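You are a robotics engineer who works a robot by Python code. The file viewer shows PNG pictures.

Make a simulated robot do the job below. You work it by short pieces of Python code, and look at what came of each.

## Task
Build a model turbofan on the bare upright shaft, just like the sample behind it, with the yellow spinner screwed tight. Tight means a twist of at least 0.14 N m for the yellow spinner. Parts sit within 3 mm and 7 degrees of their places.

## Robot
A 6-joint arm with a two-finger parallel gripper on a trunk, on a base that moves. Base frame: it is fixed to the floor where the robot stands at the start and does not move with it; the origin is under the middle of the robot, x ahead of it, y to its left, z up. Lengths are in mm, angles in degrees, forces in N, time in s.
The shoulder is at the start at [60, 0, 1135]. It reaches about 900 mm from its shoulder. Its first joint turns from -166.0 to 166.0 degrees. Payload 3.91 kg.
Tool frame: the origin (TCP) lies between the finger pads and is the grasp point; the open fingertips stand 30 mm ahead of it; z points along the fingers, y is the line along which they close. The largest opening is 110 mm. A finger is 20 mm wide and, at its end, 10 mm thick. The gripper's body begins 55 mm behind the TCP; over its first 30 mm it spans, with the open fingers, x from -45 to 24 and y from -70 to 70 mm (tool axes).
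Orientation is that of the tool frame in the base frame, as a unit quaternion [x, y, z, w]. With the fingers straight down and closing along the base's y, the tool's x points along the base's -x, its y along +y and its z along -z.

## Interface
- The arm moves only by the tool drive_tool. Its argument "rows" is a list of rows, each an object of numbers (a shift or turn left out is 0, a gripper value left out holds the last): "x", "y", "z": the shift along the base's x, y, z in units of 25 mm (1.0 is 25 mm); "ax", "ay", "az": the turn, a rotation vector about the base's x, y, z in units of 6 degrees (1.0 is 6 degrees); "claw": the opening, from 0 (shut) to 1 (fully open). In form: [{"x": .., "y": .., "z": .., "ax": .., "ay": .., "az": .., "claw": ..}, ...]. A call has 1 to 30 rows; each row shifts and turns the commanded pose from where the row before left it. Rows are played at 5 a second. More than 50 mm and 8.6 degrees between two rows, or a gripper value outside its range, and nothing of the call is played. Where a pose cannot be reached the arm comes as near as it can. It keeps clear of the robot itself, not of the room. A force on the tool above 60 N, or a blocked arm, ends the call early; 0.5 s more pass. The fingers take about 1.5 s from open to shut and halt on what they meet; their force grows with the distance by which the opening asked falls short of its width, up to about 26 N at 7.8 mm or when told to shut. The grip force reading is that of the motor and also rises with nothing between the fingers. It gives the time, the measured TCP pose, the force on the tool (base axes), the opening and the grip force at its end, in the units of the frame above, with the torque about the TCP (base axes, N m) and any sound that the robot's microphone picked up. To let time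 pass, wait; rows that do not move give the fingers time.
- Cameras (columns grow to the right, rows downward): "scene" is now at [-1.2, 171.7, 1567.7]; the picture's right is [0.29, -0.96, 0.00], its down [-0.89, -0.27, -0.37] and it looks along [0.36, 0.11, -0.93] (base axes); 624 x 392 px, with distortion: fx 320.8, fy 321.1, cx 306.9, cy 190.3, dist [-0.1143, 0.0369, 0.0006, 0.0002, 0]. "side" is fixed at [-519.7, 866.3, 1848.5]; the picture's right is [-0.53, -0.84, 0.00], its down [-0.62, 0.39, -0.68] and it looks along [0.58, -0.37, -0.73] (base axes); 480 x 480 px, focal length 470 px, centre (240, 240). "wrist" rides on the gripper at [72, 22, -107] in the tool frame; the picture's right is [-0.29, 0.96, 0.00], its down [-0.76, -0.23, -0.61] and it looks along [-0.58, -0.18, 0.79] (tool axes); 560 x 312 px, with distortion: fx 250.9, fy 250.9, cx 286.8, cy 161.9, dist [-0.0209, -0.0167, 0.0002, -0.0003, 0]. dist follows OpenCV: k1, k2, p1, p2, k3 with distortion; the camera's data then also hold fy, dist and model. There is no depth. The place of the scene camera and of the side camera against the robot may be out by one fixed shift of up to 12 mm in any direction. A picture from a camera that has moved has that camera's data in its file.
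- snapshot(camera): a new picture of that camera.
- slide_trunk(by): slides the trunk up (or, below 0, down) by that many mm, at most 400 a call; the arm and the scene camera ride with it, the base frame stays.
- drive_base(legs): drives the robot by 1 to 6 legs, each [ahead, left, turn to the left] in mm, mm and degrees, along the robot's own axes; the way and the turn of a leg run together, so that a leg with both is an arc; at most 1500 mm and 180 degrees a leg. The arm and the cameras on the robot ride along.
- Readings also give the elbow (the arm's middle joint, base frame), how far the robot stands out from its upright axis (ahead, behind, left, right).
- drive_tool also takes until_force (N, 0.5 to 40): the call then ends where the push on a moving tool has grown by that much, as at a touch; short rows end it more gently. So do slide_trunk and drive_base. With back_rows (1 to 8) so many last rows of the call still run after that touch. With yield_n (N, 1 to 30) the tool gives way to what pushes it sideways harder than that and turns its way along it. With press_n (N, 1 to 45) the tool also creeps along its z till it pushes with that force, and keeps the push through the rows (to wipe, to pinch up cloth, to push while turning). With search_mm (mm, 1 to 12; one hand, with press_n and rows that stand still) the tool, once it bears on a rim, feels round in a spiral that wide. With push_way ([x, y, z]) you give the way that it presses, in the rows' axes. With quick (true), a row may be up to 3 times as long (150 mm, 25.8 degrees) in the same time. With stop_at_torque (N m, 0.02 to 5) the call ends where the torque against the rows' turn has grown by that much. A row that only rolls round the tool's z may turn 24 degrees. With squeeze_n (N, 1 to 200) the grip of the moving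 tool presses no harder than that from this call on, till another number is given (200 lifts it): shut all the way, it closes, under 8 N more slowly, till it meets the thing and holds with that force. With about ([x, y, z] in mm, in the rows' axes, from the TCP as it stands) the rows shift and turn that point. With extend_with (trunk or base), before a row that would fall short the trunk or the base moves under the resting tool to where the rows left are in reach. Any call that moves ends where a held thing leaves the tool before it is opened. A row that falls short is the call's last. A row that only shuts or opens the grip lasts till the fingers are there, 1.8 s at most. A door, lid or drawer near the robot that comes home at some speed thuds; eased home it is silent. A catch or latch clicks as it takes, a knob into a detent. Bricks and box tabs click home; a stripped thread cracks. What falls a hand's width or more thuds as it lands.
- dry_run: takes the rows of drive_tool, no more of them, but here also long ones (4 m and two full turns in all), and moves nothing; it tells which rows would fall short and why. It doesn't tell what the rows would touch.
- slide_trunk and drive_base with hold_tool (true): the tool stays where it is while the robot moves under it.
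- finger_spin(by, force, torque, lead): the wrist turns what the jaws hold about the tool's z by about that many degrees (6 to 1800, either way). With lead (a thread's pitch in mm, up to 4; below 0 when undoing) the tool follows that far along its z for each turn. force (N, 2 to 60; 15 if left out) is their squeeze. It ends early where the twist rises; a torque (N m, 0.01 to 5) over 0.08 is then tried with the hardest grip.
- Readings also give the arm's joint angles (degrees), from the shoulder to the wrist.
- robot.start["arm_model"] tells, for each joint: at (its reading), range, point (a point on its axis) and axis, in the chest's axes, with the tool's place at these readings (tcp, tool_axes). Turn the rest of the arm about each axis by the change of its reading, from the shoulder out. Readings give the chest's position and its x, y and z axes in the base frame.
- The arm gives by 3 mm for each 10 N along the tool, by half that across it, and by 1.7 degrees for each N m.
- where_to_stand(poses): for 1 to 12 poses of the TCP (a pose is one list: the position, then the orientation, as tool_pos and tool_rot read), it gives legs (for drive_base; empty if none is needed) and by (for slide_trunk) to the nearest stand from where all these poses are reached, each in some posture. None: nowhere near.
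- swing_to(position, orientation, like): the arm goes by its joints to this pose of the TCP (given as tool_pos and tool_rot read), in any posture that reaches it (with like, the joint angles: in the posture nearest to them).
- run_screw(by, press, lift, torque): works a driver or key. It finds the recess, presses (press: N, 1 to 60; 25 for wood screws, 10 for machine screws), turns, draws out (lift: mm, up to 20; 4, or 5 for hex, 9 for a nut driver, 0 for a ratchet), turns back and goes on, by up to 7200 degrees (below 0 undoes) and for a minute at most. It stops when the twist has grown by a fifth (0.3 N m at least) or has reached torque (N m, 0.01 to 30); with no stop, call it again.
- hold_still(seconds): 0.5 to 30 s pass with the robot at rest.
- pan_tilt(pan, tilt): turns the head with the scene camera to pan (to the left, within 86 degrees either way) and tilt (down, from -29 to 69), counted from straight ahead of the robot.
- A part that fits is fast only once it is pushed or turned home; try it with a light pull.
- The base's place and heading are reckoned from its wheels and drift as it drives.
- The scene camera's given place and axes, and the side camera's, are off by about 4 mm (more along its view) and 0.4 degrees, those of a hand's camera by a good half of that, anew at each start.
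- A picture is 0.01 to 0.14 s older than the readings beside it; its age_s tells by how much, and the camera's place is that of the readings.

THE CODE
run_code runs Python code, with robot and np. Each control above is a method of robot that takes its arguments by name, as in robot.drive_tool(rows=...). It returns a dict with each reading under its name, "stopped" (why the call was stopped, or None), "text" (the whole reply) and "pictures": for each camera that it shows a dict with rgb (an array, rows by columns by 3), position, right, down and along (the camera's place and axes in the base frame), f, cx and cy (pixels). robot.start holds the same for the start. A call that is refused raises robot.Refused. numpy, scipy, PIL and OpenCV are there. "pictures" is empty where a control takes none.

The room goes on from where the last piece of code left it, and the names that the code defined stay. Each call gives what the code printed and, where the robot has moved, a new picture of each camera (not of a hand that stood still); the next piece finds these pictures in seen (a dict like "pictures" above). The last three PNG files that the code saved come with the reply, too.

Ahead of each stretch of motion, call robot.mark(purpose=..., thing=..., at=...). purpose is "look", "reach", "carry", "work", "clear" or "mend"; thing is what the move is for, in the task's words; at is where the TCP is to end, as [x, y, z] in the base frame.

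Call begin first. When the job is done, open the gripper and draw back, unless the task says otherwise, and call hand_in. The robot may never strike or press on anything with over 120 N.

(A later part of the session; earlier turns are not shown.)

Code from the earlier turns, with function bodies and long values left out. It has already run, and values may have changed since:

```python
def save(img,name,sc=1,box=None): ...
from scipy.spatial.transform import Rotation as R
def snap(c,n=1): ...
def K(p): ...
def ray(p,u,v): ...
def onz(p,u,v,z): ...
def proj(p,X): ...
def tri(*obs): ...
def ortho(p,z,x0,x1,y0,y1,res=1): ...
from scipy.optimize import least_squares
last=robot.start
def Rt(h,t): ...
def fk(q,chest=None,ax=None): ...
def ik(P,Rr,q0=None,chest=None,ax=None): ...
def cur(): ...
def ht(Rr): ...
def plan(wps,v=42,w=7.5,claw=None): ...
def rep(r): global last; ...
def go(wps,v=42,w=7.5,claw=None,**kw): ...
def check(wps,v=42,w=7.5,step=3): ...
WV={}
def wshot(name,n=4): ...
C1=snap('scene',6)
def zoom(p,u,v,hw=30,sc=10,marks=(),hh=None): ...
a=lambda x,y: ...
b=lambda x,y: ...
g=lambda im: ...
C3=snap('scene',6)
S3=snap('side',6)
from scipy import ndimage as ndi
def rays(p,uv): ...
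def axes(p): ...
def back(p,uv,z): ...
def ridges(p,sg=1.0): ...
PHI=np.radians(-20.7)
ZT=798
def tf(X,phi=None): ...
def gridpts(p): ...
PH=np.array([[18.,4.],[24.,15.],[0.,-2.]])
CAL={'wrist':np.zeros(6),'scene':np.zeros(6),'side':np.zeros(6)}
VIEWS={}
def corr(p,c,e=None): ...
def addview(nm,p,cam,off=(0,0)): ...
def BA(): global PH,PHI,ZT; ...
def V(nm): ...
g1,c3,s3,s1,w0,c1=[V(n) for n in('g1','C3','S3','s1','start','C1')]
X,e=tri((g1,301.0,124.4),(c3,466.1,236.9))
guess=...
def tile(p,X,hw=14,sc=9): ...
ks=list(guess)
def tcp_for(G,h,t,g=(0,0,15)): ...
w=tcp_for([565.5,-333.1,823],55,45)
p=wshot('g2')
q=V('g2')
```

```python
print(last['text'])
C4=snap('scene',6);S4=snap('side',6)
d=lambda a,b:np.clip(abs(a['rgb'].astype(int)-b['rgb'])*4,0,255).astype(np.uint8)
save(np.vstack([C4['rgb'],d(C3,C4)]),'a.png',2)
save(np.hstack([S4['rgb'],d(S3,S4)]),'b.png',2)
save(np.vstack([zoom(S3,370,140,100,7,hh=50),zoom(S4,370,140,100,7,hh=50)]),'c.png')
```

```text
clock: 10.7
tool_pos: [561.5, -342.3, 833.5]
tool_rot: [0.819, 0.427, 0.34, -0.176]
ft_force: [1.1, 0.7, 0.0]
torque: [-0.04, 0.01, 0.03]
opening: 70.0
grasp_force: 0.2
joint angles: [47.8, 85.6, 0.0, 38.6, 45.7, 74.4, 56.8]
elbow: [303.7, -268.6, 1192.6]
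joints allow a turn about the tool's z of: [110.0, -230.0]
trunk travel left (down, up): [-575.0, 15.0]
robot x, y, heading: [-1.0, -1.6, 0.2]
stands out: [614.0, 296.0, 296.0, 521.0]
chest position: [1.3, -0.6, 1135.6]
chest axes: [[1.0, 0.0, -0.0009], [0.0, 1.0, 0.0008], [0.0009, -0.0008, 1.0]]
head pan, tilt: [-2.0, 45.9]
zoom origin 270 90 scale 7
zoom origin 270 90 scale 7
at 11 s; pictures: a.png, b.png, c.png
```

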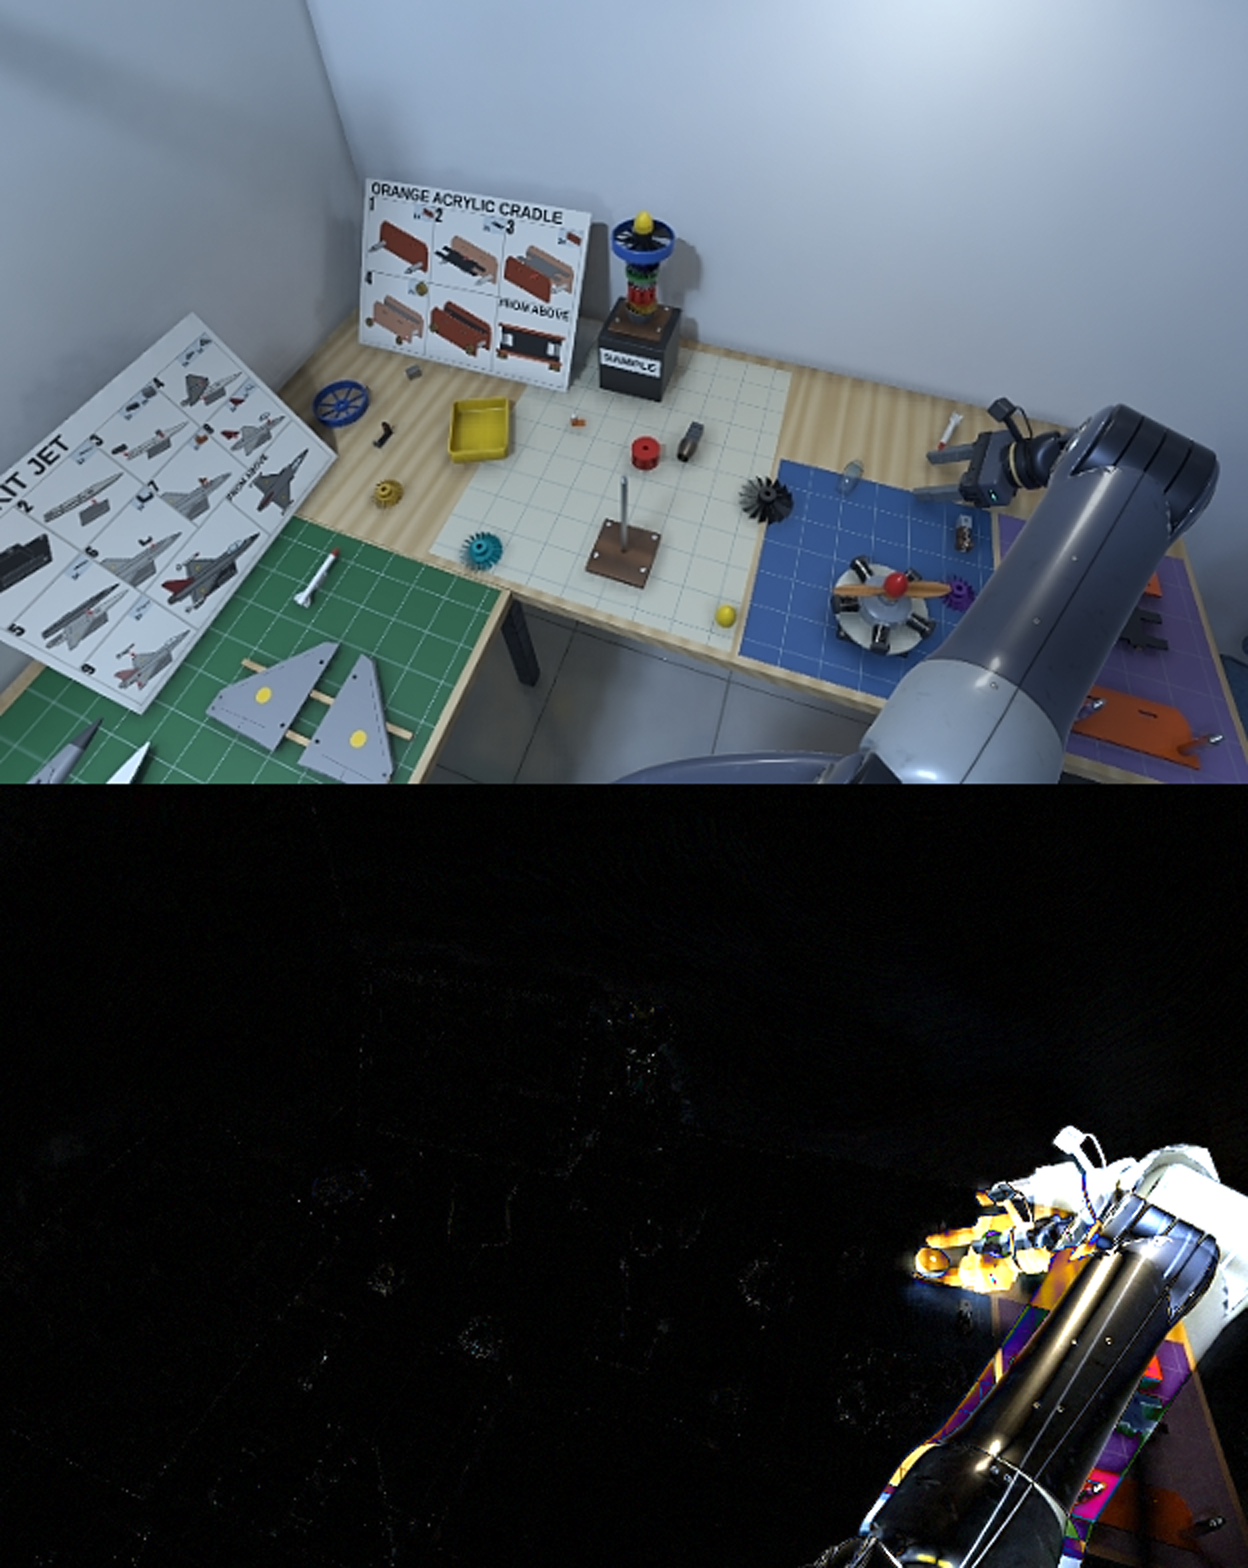

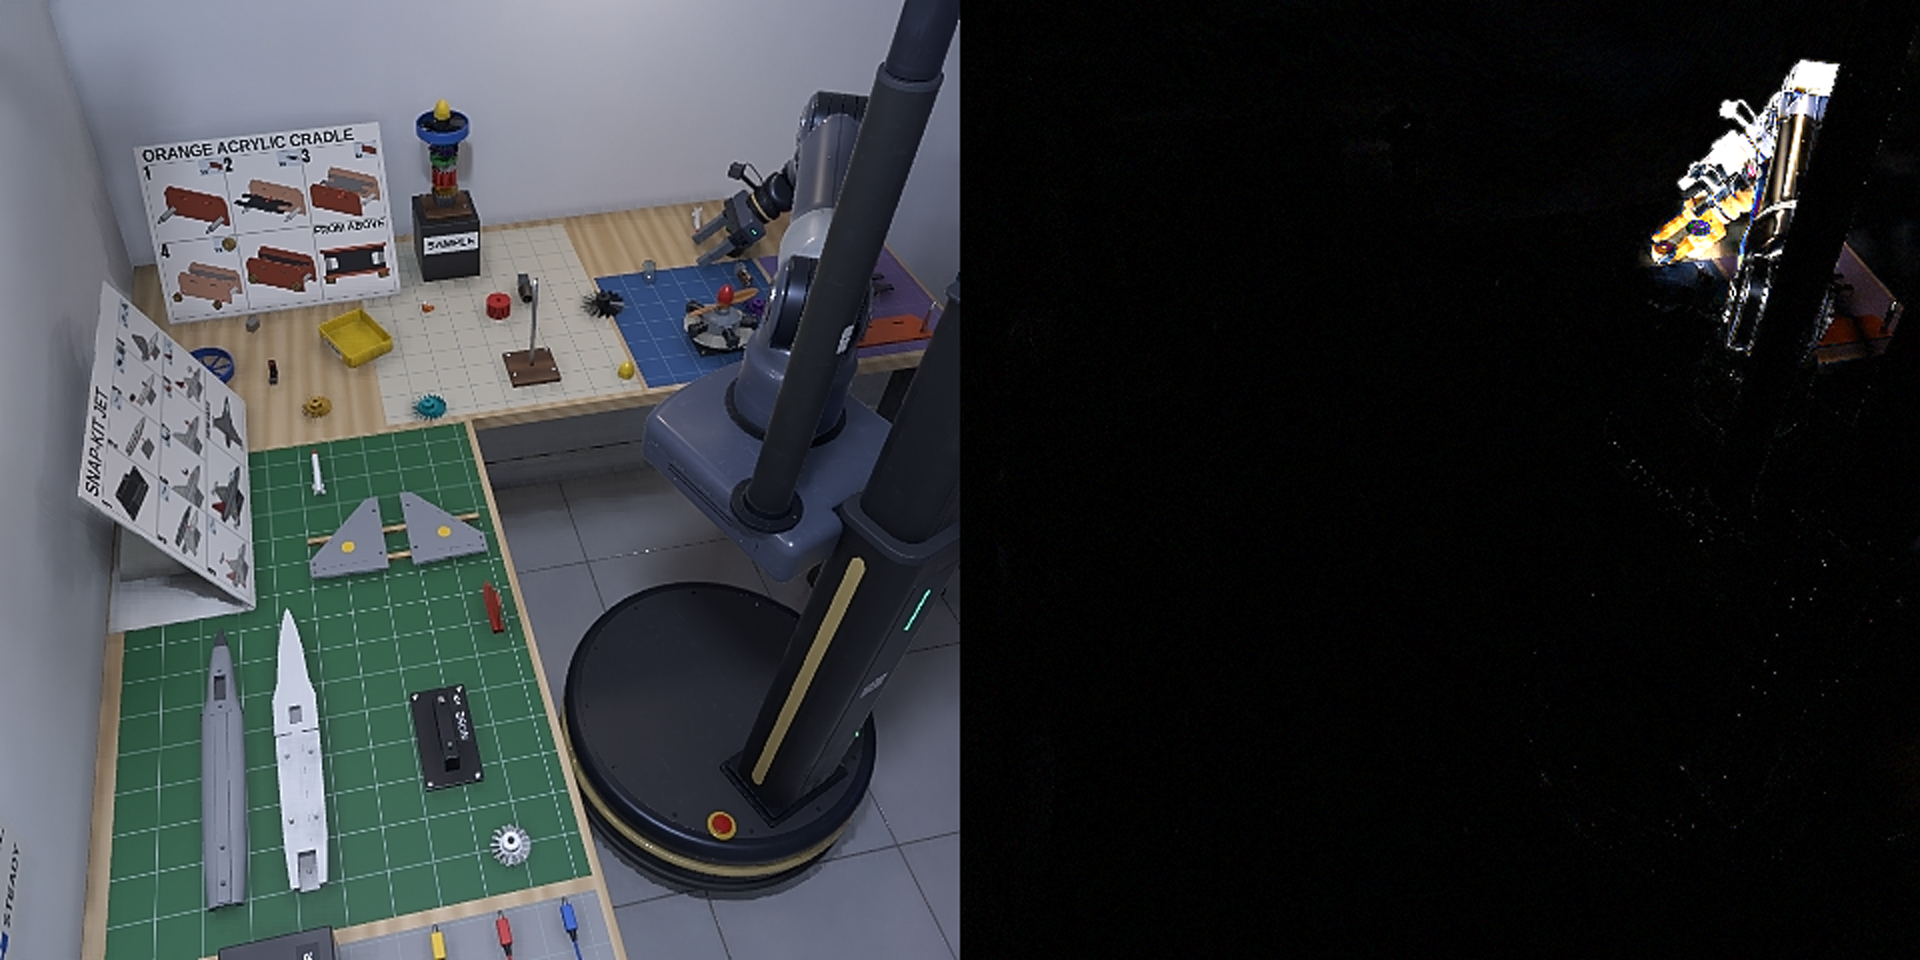

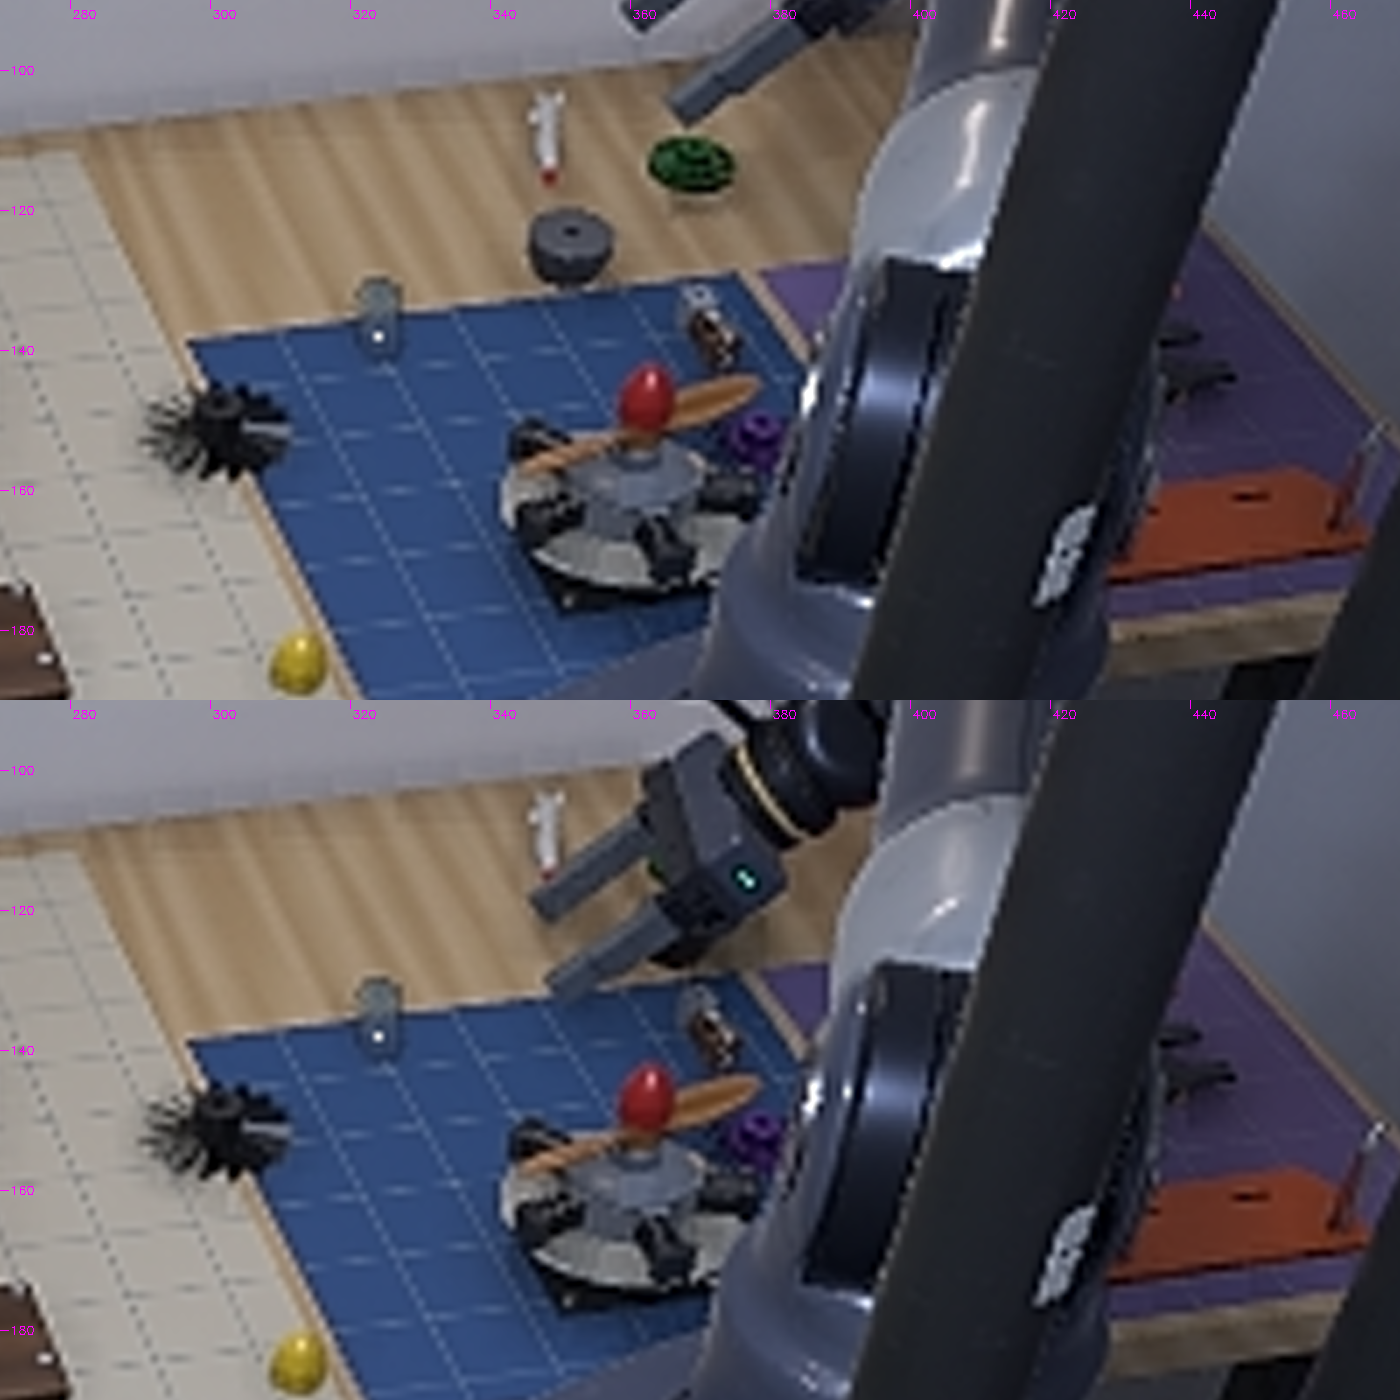

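```python
c4=corr(C4,CAL['scene']);s4=corr(S4,CAL['side'])
dd=onz(s4,367,128,799)-onz(s3,351.7,130.6,799);print(dd,np.array([565.5,-333.1,824.6])+dd)
print('cyl',tri((g1,787/3-.33,572/3-.33),(s3,369.7,132)),[onz(g1,u/3,v/3,815).round() for u,v in((757,558),(806,546),(817,585),(683,582))])
print('green',onz(s3,368.8,113.2,806))
save(np.hstack([g(zoom(c4,485,238,30,12)),g(zoom(s4,365,122,20,18))]),'a.png')
```

```text
[-18.57943128 -62.41710358   0.        ] [ 546.92056872 -395.51710358  824.6       ]
cyl (array([ 489.1, -357. ,  819. ]), [0.4, 0.4]) [array([ 482., -346.,  815.]), array([ 499., -354.,  815.]), array([ 493., -368.,  815.]), array([ 455., -334.,  815.])]
green [ 601.88819309 -460.36506716  806.        ]
zoom origin 455 208 scale 12
zoom origin 345 102 scale 18
at 11 s; pictures: a.png
```

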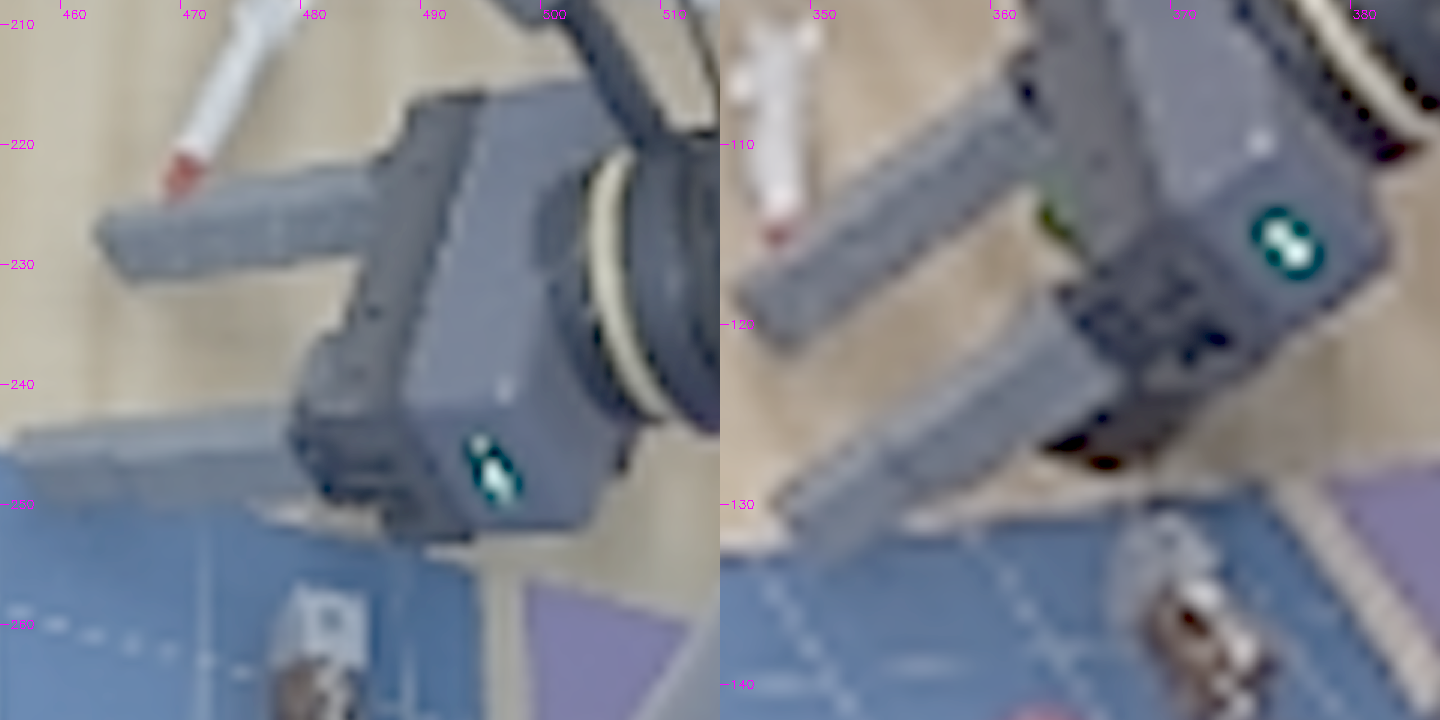

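```python
w=tcp_for([547,-395.5,823],52,45);w2=[w[0]-4,w[1]-5,w[2]+45,52,45]
robot.mark(purpose='mend',thing='grey exhaust cone',at=w2[:3])
P0,_=cur()
go([(P0[0]-7,P0[1]-18,P0[2]+28,54,45),w2],v=30);print(np.round(w2,1))
p=wshot('g3');addview('g3',p,'wrist');BA();q=V('g3')
C5=snap('scene',4);S5=snap('side',4)
save(zoom(q,280,156,280,3,hh=156,marks=proj(q,[547,-395.5,824.6])),'a.png')
```

```text
t 12.1 pos [536.9, -410.7, 878.4] ht [51.8 44.7] F [0.6, 0.7, 0.2] T [-0.01, -0.04, 0.02] open 70.0 0.1 stop None q [53.5, 85.3, 0.0, 30.0, 43.2, 82.4, 61.6]
{"joints allow a turn about the tool's z of": [110.0, -230.0]}
[ 536.5 -408.9  878.6   52.    45. ]
phi -20.68 z 800.16 0.91 [21.71  2.7  26.72 12.48  2.02 -2.33]
{'wrist': array([ 0.8 ,  0.19, -2.43, -0.43,  0.1 , -0.13]), 'scene': array([-6.24, -4.76, -1.67, -0.27, -0.51,  0.06]), 'side': array([ 1.83,  4.78, -5.87, -0.25, -0.01,  0.02])} sd wrist [0.38 0.45 0.9  0.02 0.02 0.04]
start 1374 med 0.131 [ 0.08 -0.11 -0.17 -0.01 -0.05  0.07]
s1 1721 med 0.061 [ 0.22  0.07 -0.21  0.01 -0.03 -0.04]
g1 1314 med 0.077 [ 0.41 -0.21  0.22  0.07 -0.01 -0.01]
C1 2997 med 0.079 [-0.03  0.06 -0.31 -0.   -0.01  0.02]
C3 2201 med 0.101 [-0.1  -0.06  0.29  0.01  0.01 -0.01]
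S3 2666 med 0.133 [-0.  0.  0.  0.  0. -0.]
g2 1306 med 0.068 [-0.09  0.63  0.55  0.03  0.01 -0.05]
g3 1553 med 0.07 [-0.47 -0.38 -0.37 -0.03  0.05  0.05]
zoom origin 0 0 scale 3
at 12 s; pictures: scene, wrist, side, a.png
```

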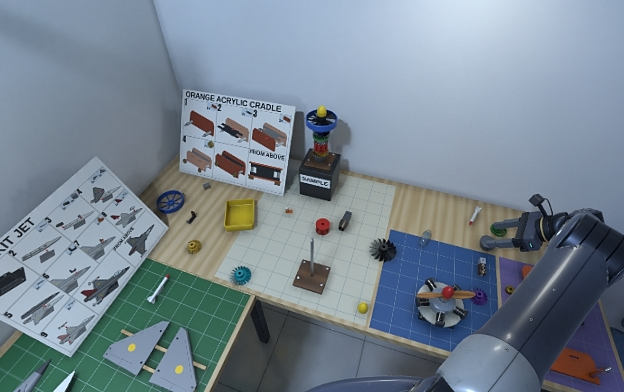

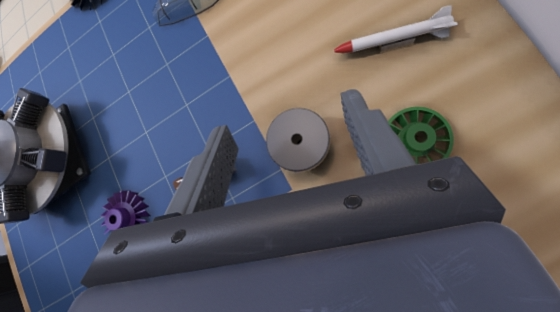

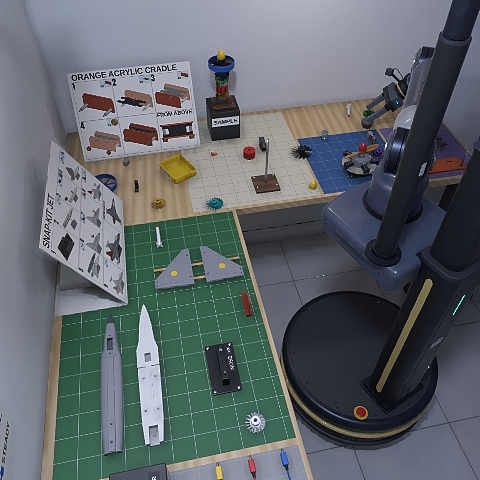

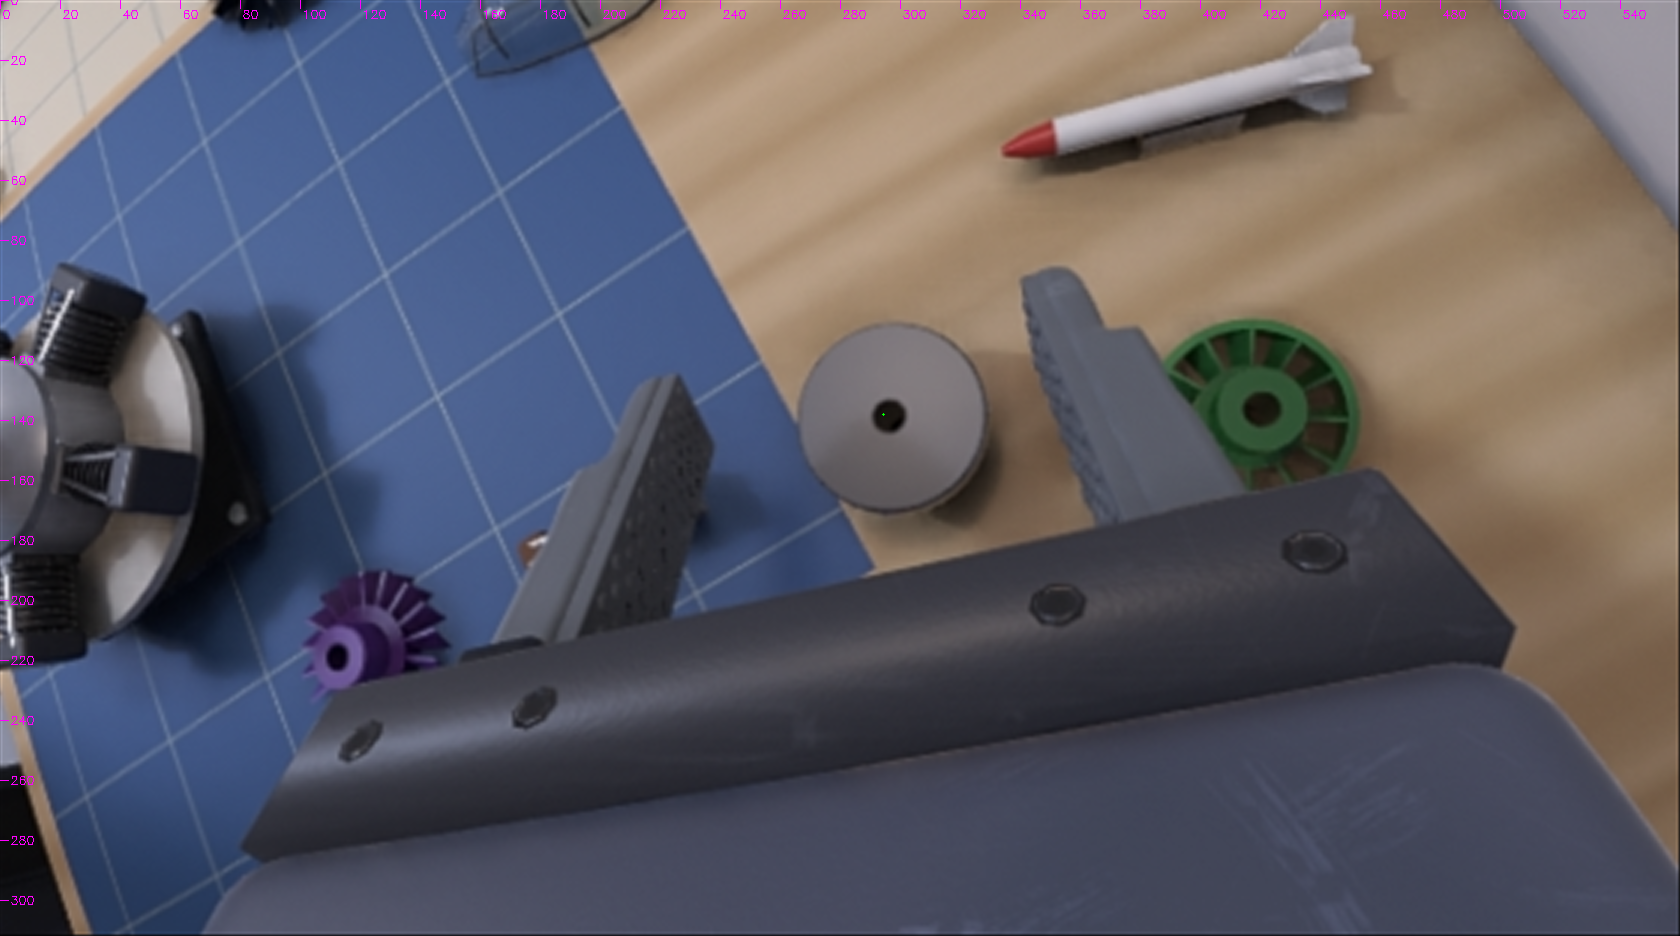

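```python
import inspect
def circ(p,C,r,dr=1.5,sign=0,ch=None,n=72,amask=None,ax=None):
    """fit a level circle near centre C, radius r; sign +1: brighter outside"""
    C=np.array(C,float);img=p['rgb'].astype(float)
    e1,e2=(np.array([1.,0,0]),np.array([0,1.,0])) if ax is None else ax
    for it in range(3):
        an=np.linspace(0,2*np.pi,n,endpoint=False)
        if amask is not None: an=an[amask(np.degrees(an))]
        rr=np.linspace(r-dr,r+dr,41);D=np.cos(an)[:,None]*e1+np.sin(an)[:,None]*e2
        uv=proj(p,(C+D[:,None]*rr[None,:,None]).reshape(-1,3))
        I=np.stack([ndi.map_coordinates(img[...,c],[uv[:,1],uv[:,0]],order=3) for c in range(3)],-1).reshape(len(an),41,3)
        G=np.gradient(I,axis=1);G=np.linalg.norm(G,axis=2) if sign==0 else sign*(G@(np.ones(3) if ch is None else np.array(ch)))
        k=G.argmax(1);ok=(k>0)&(k<40);xy=np.c_[np.cos(an),np.sin(an)][ok]*rr[k[ok],None]
        s=least_squares(lambda x:np.linalg.norm(xy-x[:2],axis=1)-x[2],[0,0,r],loss='cauchy',f_scale=.15)
        C=C+s.x[0]*e1+s.x[1]*e2;r=s.x[2]
    return C.round(2),round(r,2),round(float(np.median(abs(s.fun))),2),int(ok.sum())
def ring(C,r,n=36): an=np.linspace(0,2*np.pi,n,endpoint=False);return np.array(C)+r*np.c_[np.cos(an),np.sin(an),0*an]
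g3=V('g3');g1=V('g1');c3=V('C3');s3=V('S3')
print(tri((g1,301.0,124.4),(c3,466.1,236.9)))
for z in (822,824,826,828):
    print(z,circ(g1,onz(g1,301,124.4,z),23),circ(g3,onz(g3,296.3,138.7,z),23))
X,r,e,n=circ(g3,onz(g3,296.3,138.7,825),4.3,sign=1);print(X,r,e,n)
print('green',tri((g3,1262/3,409/3),(s3,368.8,112.2)),'purple',tri((g3,337/3,656/3),(c3,479.1,293.5),(s3,378.6,150.3)))
w=tcp_for([X[0],X[1],823.5],52,45);print(np.round(w,1))
robot.mark(purpose='reach',thing='grey exhaust cone',at=w[:3])
go([w],v=25)
p=wshot('g4');q=corr(p,CAL['wrist'])
save(zoom(q,280,156,280,3,hh=156,marks=proj(q,ring(X,23))),'a.png')
```

```text
(array([ 565.5, -333.5,  825.6]), [0.5, 0.5])
822 (array([ 565.59, -332.47,  822.  ]), np.float64(23.75), 0.16, 72) (array([ 547.96, -395.87,  822.  ]), np.float64(23.94), 0.14, 71)
824 (array([ 565.48, -333.05,  824.  ]), np.float64(23.57), 0.16, 72) (array([ 547.87, -396.39,  824.  ]), np.float64(23.68), 0.14, 71)
826 (array([ 565.37, -333.65,  826.  ]), np.float64(23.38), 0.16, 72) (array([ 547.78, -396.91,  826.  ]), np.float64(23.43), 0.14, 72)
828 (array([ 565.24, -334.25,  828.  ]), np.float64(23.18), 0.15, 72) (array([ 547.7 , -397.43,  828.  ]), np.float64(23.16), 0.14, 72)
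[ 547.41 -397.01  825.  ] 4.1 0.02 72
green (array([ 607.4, -465.7,  807. ]), [0.1, 0.1]) purple (array([ 388.8, -308.4,  816.8]), [0.3, 0.2, 0.5])
[ 540.9 -405.4  834.1   52.    45. ]
t 13.2 pos [539.8, -403.9, 833.7] ht [52.  44.8] F [-0.5, 0.2, -0.5] T [-0.01, 0.01, 0.01] open 70.0 0.2 stop None q [52.9, 90.7, 0.0, 26.6, 43.6, 80.7, 60.6]
{"joints allow a turn about the tool's z of": [110.0, -230.0]}
zoom origin 0 0 scale 3
at 13 s; pictures: scene, wrist, side, a.png
```

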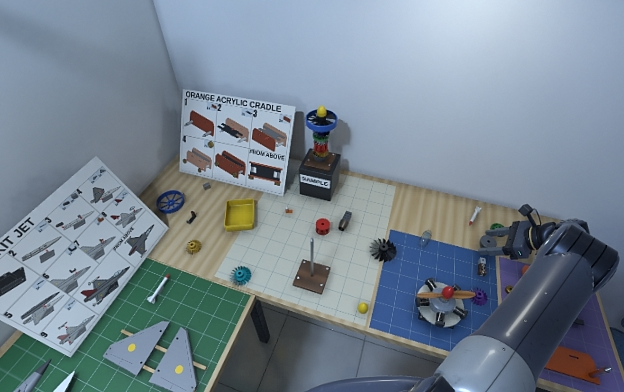

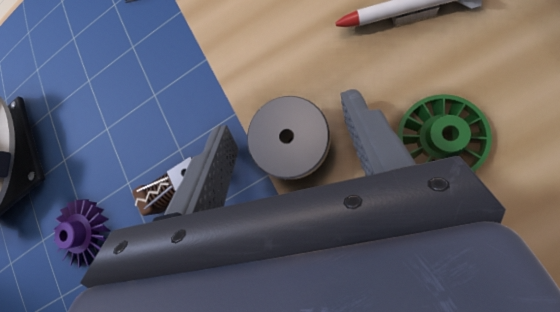

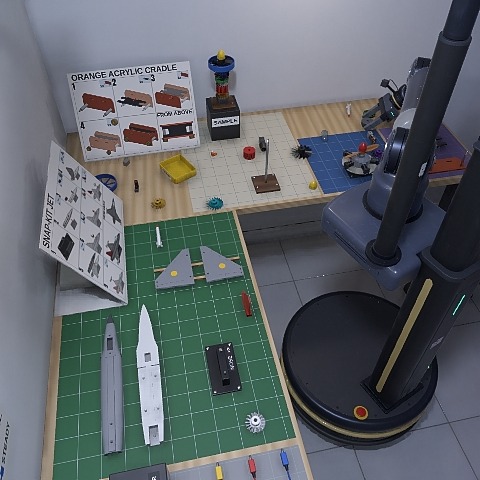

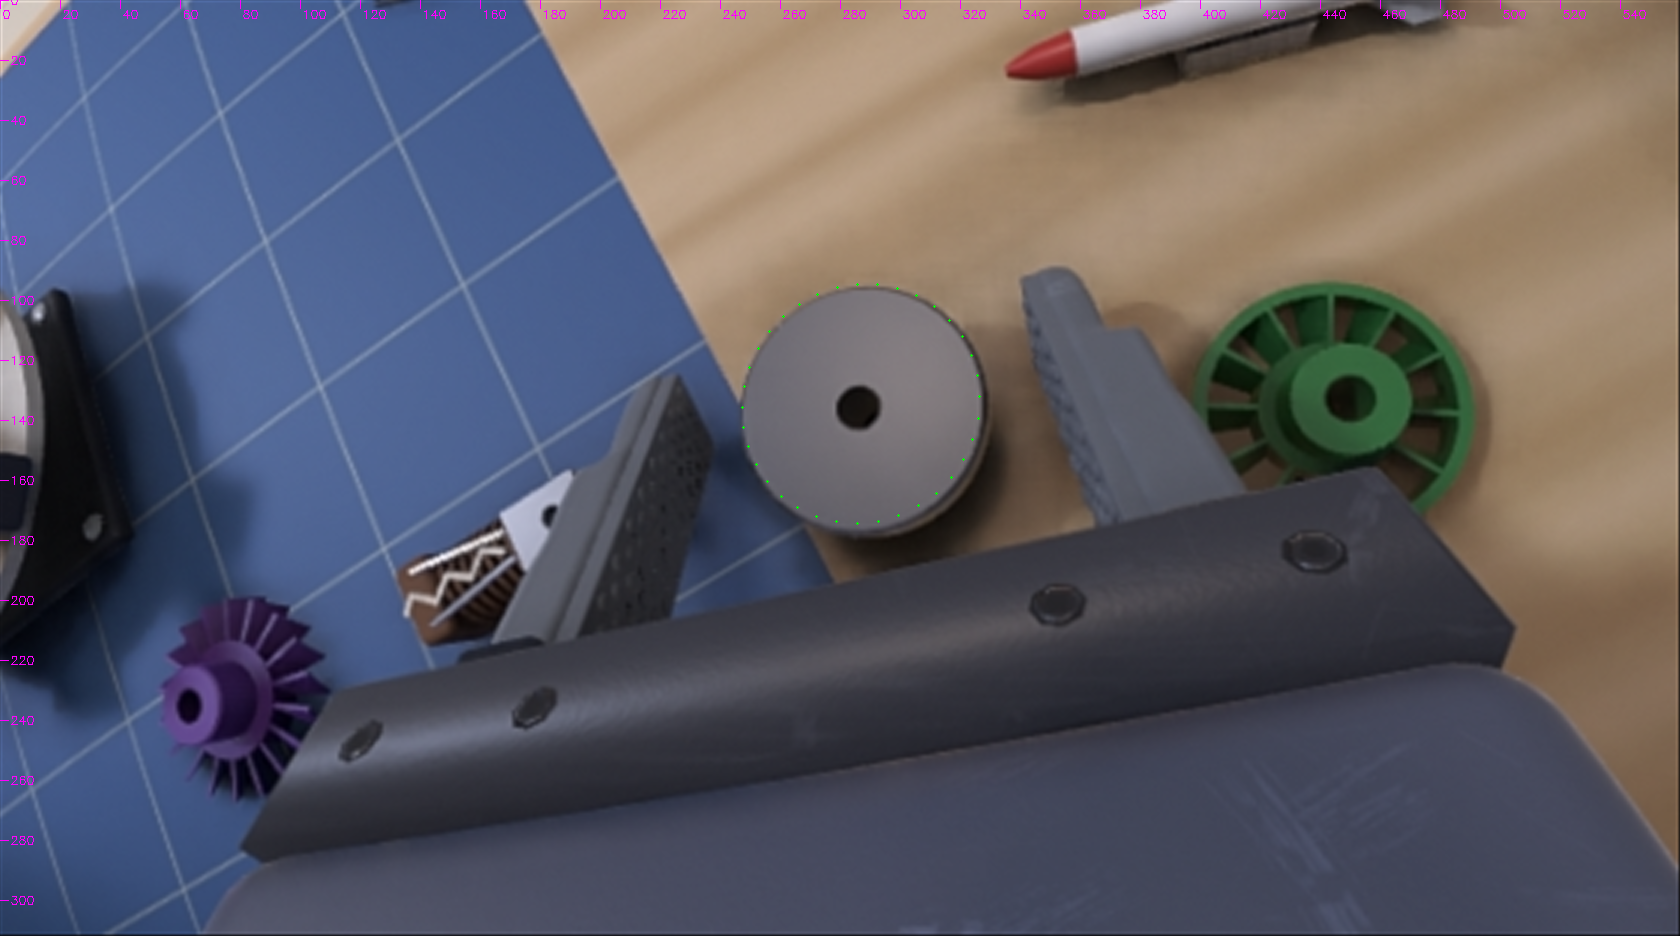

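```python
def grip(mm,**kw): return rep(robot.drive_tool(rows=[{'claw':mm/110}],**kw))
def W(nm): return corr(WV[nm],CAL['wrist'])
# exact tool axes from the camera's (4-digit) axes
RC=R.from_matrix(np.array([(WV[n]['R'].inv()*R.from_matrix(axes(WV[n]))).as_matrix() for n in WV])).mean()
def toolR(p): return R.from_matrix(axes(p))*RC.inv()
print([toolR(WV[n]).inv().apply(WV[n]['position']-WV[n]['P']).round(2) for n in WV])
def intool(nm,X): p=WV[nm];return toolR(p).inv().apply(np.array(X)-p['P']).round(2)
grip(0)
wshot('g5')
for nm in ('g4','g5'):
    q=W(nm);c=circ(q,X,4.2,dr=3,sign=1);c=circ(q,c[0],4.2,sign=1);print(nm,c,intool(nm,c[0]))
save(zoom(q,286,140,100,7,hh=70),'a.png')
```

```text
[array([  72.53,   22.56, -107.74]), array([  71.95,   20.47, -105.91]), array([  72.4 ,   21.3 , -106.78]), array([  70.62,   21.58, -106.14]), array([  72.91,   21.41, -105.82]), array([  71.39,   22.85, -107.01])]
t 14.4 pos [539.4, -403.6, 833.7] ht [51.9 45.1] F [0.6, -0.6, 0.2] T [0.01, -0.01, 0.01] open 46.1 25.7 stop None q [53.0, 90.7, 0.0, 26.8, 43.9, 80.6, 60.3]
{'mean force': [0.01, -0.14, 0.06], "joints allow a turn about the tool's z of": [110.0, -230.0]}
g4 (array([ 546.7 , -397.93,  825.  ]), np.float64(4.22), 0.07, 72) [ 0.22  1.77 12.48]
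g5 (array([ 546.43, -395.68,  825.  ]), np.float64(4.25), 0.0, 72) [ 1.29  0.66 13.63]
zoom origin 186 70 scale 7
at 14 s; pictures: scene, wrist, side, a.png
```

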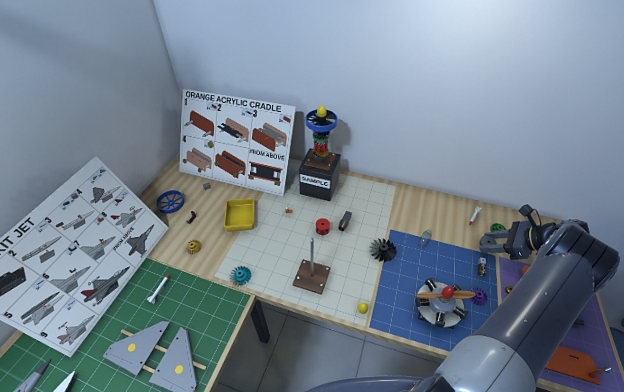

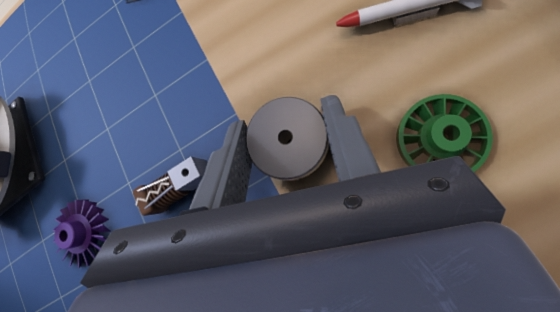

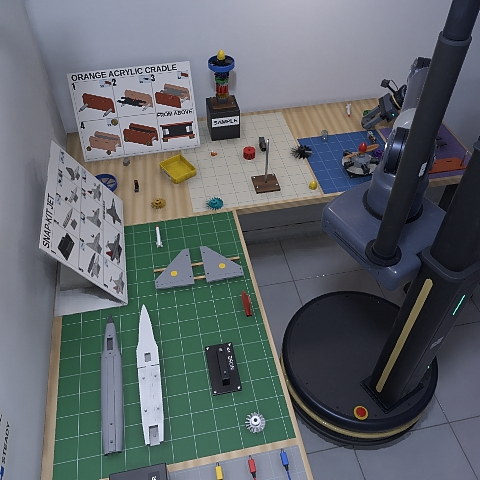

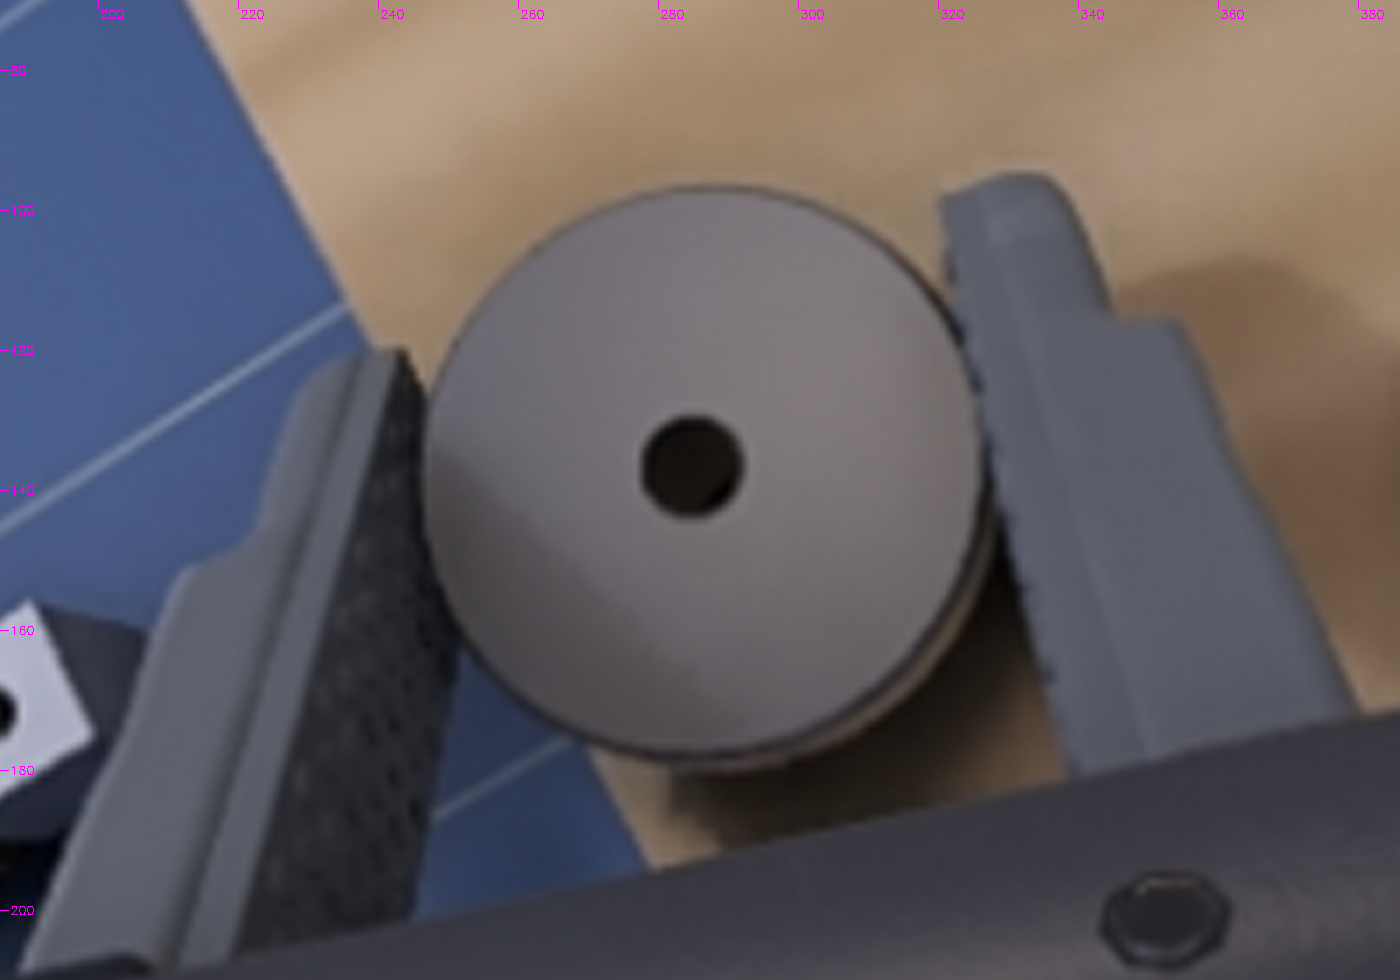

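```python
SIG=np.array([.6,.6,.6,.12,.12,.12])
def gres(Vw,q,phi,z,ph):
    d=Vw['d']@axes(q).T;s=(z-q['position'][2])/d[:,2];T=tf(q['position']+d*s[:,None],phi)
    return (T[np.arange(len(T)),Vw['ax']]-ph[Vw['m'],Vw['ax']]-50*Vw['idx'])/s*q['f']
rob=lambda r:np.sign(r)*np.sqrt(np.log1p((r/.3)**2))*.3/.5
def BA():
    global PHI,ZT,PH
    names=[n for n in VIEWS if len(VIEWS[n]['idx'])];cams=['wrist','scene','side']
    def un(x): return x[0],x[1],x[2:8].reshape(3,2),{c:x[8+6*i:14+6*i] for i,c in enumerate(cams)},x[26:].reshape(-1,6)
    def f(x,split=False):
        phi,z,ph,cal,E=un(x)
        out=[gres(VIEWS[nm],corr(VIEWS[nm]['p'],cal[VIEWS[nm]['cam']],e),np.radians(phi),z,ph) for nm,e in zip(names,E)]
        if split: return out
        return np.concatenate([rob(np.concatenate(out)),cal['wrist']/[1.5,1.5,2,.3,.3,.3],cal['scene']/[9,9,9,.5,.5,.5],cal['side']/[9,9,9,.5,.5,.5],(E/SIG).ravel()])
    x0=np.r_[np.degrees(PHI),ZT,PH.ravel(),np.concatenate([CAL[c] for c in cams]),np.concatenate([VIEWS[n].get('e',np.zeros(6)) for n in names])]
    s=least_squares(f,x0);phi,ZT,PH,cal,E=un(s.x);PHI=np.radians(phi);CAL.update(cal)
    sd=np.sqrt(np.diag(np.linalg.inv(s.jac.T@s.jac)))
    print('phi',phi.round(2),'z',ZT.round(2),sd[1].round(2),PH.round(2).ravel());print({c:v.round(2) for c,v in cal.items()},'sd wrist',sd[8:14].round(2))
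    for nm,e,r in zip(names,E,f(s.x,True)): VIEWS[nm]['e']=e;print(nm,len(r),'med',np.median(abs(r)).round(3),e.round(2))
addview('g4',WV['g4'],'wrist');addview('g5',WV['g5'],'wrist');BA()
PC=np.mean([toolR(WV[n]).inv().apply(WV[n]['position']-WV[n]['P']) for n in WV],0);print(PC)
PC=np.array([72,22,-106.8])
def tool_of(q):
    c=CAL['wrist'];Rc=RC*R.from_rotvec(np.radians(c[3:]));Pc=PC+RC.apply(c[:3])
    Rr=R.from_matrix(axes(q))*Rc.inv();return q['position']-Rr.apply(Pc),Rr
def loc(nm,sig=None,e0=None):
    Vw=VIEWS[nm];sig=SIG if sig is None else sig;e0=np.zeros(6) if e0 is None else e0
    rr=lambda e:gres(Vw,corr(Vw['p'],CAL[Vw['cam']],e),PHI,ZT,PH)
    s=least_squares(lambda e:np.r_[rr(e)/2,(e-e0)/sig],e0,loss='soft_l1')
    s=least_squares(lambda e:np.r_[rob(rr(e)),(e-e0)/sig],s.x);Vw['e']=s.x
    print(nm,'pts',len(Vw['idx']),'med',np.median(abs(rr(s.x))).round(3) if len(Vw['idx']) else None,'e',s.x.round(2))
    return V(nm)
def intool(nm,X): P,Rr=tool_of(V(nm));return Rr.inv().apply(np.array(X)-P).round(2)
for n in WV:
    P,Rr=tool_of(V(n));print(n,P.round(1),WV[n]['P'],np.round(ht(Rr),2),np.degrees(Rr.as_matrix()[2,1]).round(2))
EST=tool_of(V('g5'))
def cur(): return EST
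def meas(): return np.array(last['tool_pos'],float),R.from_quat(last['tool_rot'])
def go(wps,v=42,w=7.5,claw=None,**kw):
    global EST
    rows,Q=plan(wps,v,w,claw)
    for i in range(0,len(rows),30):
        r=rep(robot.drive_tool(rows=rows[i:i+30],**kw))
        if r['stopped']: break
    EST=(Q[-1][:3],Rt(*Q[-1][3:]))
    if r['stopped'] or np.linalg.norm(EST[0]-meas()[0])>4: print('OFF',EST[0]);EST=meas()
    return r
def wshot(name,n=4):
    global EST
    p=snap('wrist',n);p['P'],p['R']=meas();WV[name]=p;addview(name,p,'wrist');q=loc(name)
    old=EST[0];EST=tool_of(q);print('tool',EST[0].round(2),np.round(ht(EST[1]),2),'vs aim',(EST[0]-old).round(2));return q
s1,c3,s3,w0=V('s1'),V('C3'),V('S3'),V('start')
print('shaft top',tri((s1,292+227/11,100+65/11),(c3,311.7,237.9),(s3,267.3,139)))
print('shaft base',tri((w0,267,165),(s1,292+322/11,100+350/11)))
for z in (822,824,826,828): print(z,[circ(V(n),[547.4,-397,z],4.2,dr=2,sign=1)[:2] for n in('g3','g4')],circ(V('g5'),[547.4,-397,z],23)[:2])
```

```text
phi -20.73 z 799.6 1.19 [22.08  3.76 27.05 13.48  2.35 -1.33]
{'wrist': array([ 1.08, -0.3 , -1.75, -0.44,  0.09, -0.1 ]), 'scene': array([-6.88, -4.92, -0.8 , -0.24, -0.47,  0.1 ]), 'side': array([-0.01,  4.79, -5.06, -0.23,  0.03,  0.06])} sd wrist [0.53 0.71 1.17 0.05 0.05 0.08]
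start 1374 med 0.117 [-0.09 -0.16 -0.47  0.01 -0.15  0.09]
s1 1721 med 0.057 [ 0.89 -0.   -0.15  0.03 -0.04 -0.07]
g1 1314 med 0.066 [ 0.53 -0.32  0.33  0.08  0.   -0.02]
C1 2997 med 0.074 [-0.28  0.1  -0.55  0.02 -0.03  0.01]
C3 2201 med 0.092 [ 0.02 -0.15  0.62  0.02  0.05 -0.  ]
S3 2666 med 0.133 [-0.03  0.02  0.    0.01  0.01 -0.  ]
g2 1306 med 0.056 [-0.32  0.68  0.89 -0.01 -0.04 -0.08]
g3 1553 med 0.062 [-0.8  -0.37 -0.48 -0.    0.04  0.02]
g4 1421 med 0.05 [0.55 0.88 0.17 0.04 0.02 0.09]
g5 1406 med 0.048 [-0.47 -0.68 -0.36  0.02  0.04  0.03]
[  72.11319692   21.82701642 -106.50413866]
start [ 166.5  279.9 1215.8] [ 166.8  279.4 1215.1] [-179.97   -0.09] -0.03
s1 [ 464.    86.2 1094.5] [ 464.6   85.9 1095.4] [102.17  40.15] 0.19
g1 [ 543.1 -374.5  947.3] [ 543.  -375.   946.6] [61.72 45.06] -0.06
g2 [ 560.7 -341.8  832.9] [ 561.5 -342.3  833.5] [54.97 44.97] 0.02
g3 [ 536.4 -409.7  877.9] [ 536.9 -410.7  878.4] [52.01 44.8 ] -0.16
g4 [ 540.6 -403.9  833.6] [ 539.8 -403.9  833.7] [52.04 44.83] -0.13
g5 [ 540.  -403.7  833.6] [ 539.4 -403.6  833.7] [51.99 45.12] -0.03
shaft top (array([471. , 136.3, 984.2]), [0.3, 0.4, 0.4])
shaft base (array([470.8, 135.5, 810.8]), [0.2, 0.2])
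822 [(array([ 547.72, -396.07,  822.  ]), np.float64(4.15)), (array([ 547.7 , -395.93,  822.  ]), np.float64(4.3))] (array([ 546.7 , -395.21,  822.  ]), np.float64(23.86))
824 [(array([ 547.63, -396.59,  824.  ]), np.float64(4.11)), (array([ 547.65, -396.52,  824.  ]), np.float64(4.24))] (array([ 546.64, -395.82,  824.  ]), np.float64(23.51))
826 [(array([ 547.55, -397.11,  826.  ]), np.float64(4.06)), (array([ 547.6 , -397.12,  826.  ]), np.float64(4.17))] (array([ 546.59, -396.43,  826.  ]), np.float64(23.17))
828 [(array([ 547.47, -397.62,  828.  ]), np.float64(4.01)), (array([ 547.56, -397.72,  828.  ]), np.float64(4.11))] (array([ 546.54, -397.05,  828.  ]), np.float64(22.83))
at 14 s; pictures: none, as the robot has not moved
```

```python
c=circ(V('g5'),[546.6,-396.3,825.5],4.2,sign=1);G=intool('g5',c[0]);print(G)
def holepx(nm,G,r=4.2):
    q=V(nm);P,Rr=tool_of(q);c=circ(q,P+Rr.apply(G),r,dr=2,sign=1);print('bore',c,'in tool',intool(nm,c[0]));return c[0]
SH=np.array([470.9,135.9]);ZTOP=984
w=tcp_for([SH[0]+3,SH[1]-34,ZTOP+26+18],90,45.1,G)
robot.mark(purpose='carry',thing='grey exhaust cone',at=tcp_for([*SH,837],90,45,G)[:3])
P0,_=cur()
wp=[(P0[0]-2,P0[1]+10,P0[2]+55,53,45.1),(520,-170,1020,70,45.1),w]
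go(wp)
q=wshot('g6');holepx('g6',G)
save(zoom(q,280,156,280,3,hh=156,marks=proj(q,[[*SH,ZTOP],[*SH,810.8]])),'a.png')
u,v=proj(q,[*SH,ZTOP])[0];save(zoom(q,u,v+10,30,14,marks=proj(q,[[*SH,ZTOP],[*SH,810.8]])),'b.png')
```

```text
[ 1.    0.52 12.45]
t 18.7 pos [473.6, 91.1, 1036.0] ht [90.1 45.2] F [0.1, -0.3, -0.2] T [0.01, 0.01, -0.02] open 46.1 25.7 stop None q [7.4, 38.2, 0.0, 96.8, 51.4, 64.4, 51.1]
{"joints allow a turn about the tool's z of": [120.0, -220.0]}
g6 pts 2353 med 0.083 e [-0.27 -1.01  0.47  0.04  0.13  0.04]
tool [ 474.59   92.24 1035.77] [89.99 45.2 ] vs aim [ 1.21 -0.13 -0.31]
bore (array([ 475.04,  101.83, 1027.71]), np.float64(4.2), 0.1, 72) in tool [ 1.04  0.47 12.49]
zoom origin 0 0 scale 3
zoom origin 253 87 scale 14
at 19 s; pictures: scene, wrist, side, a.png, b.png
```

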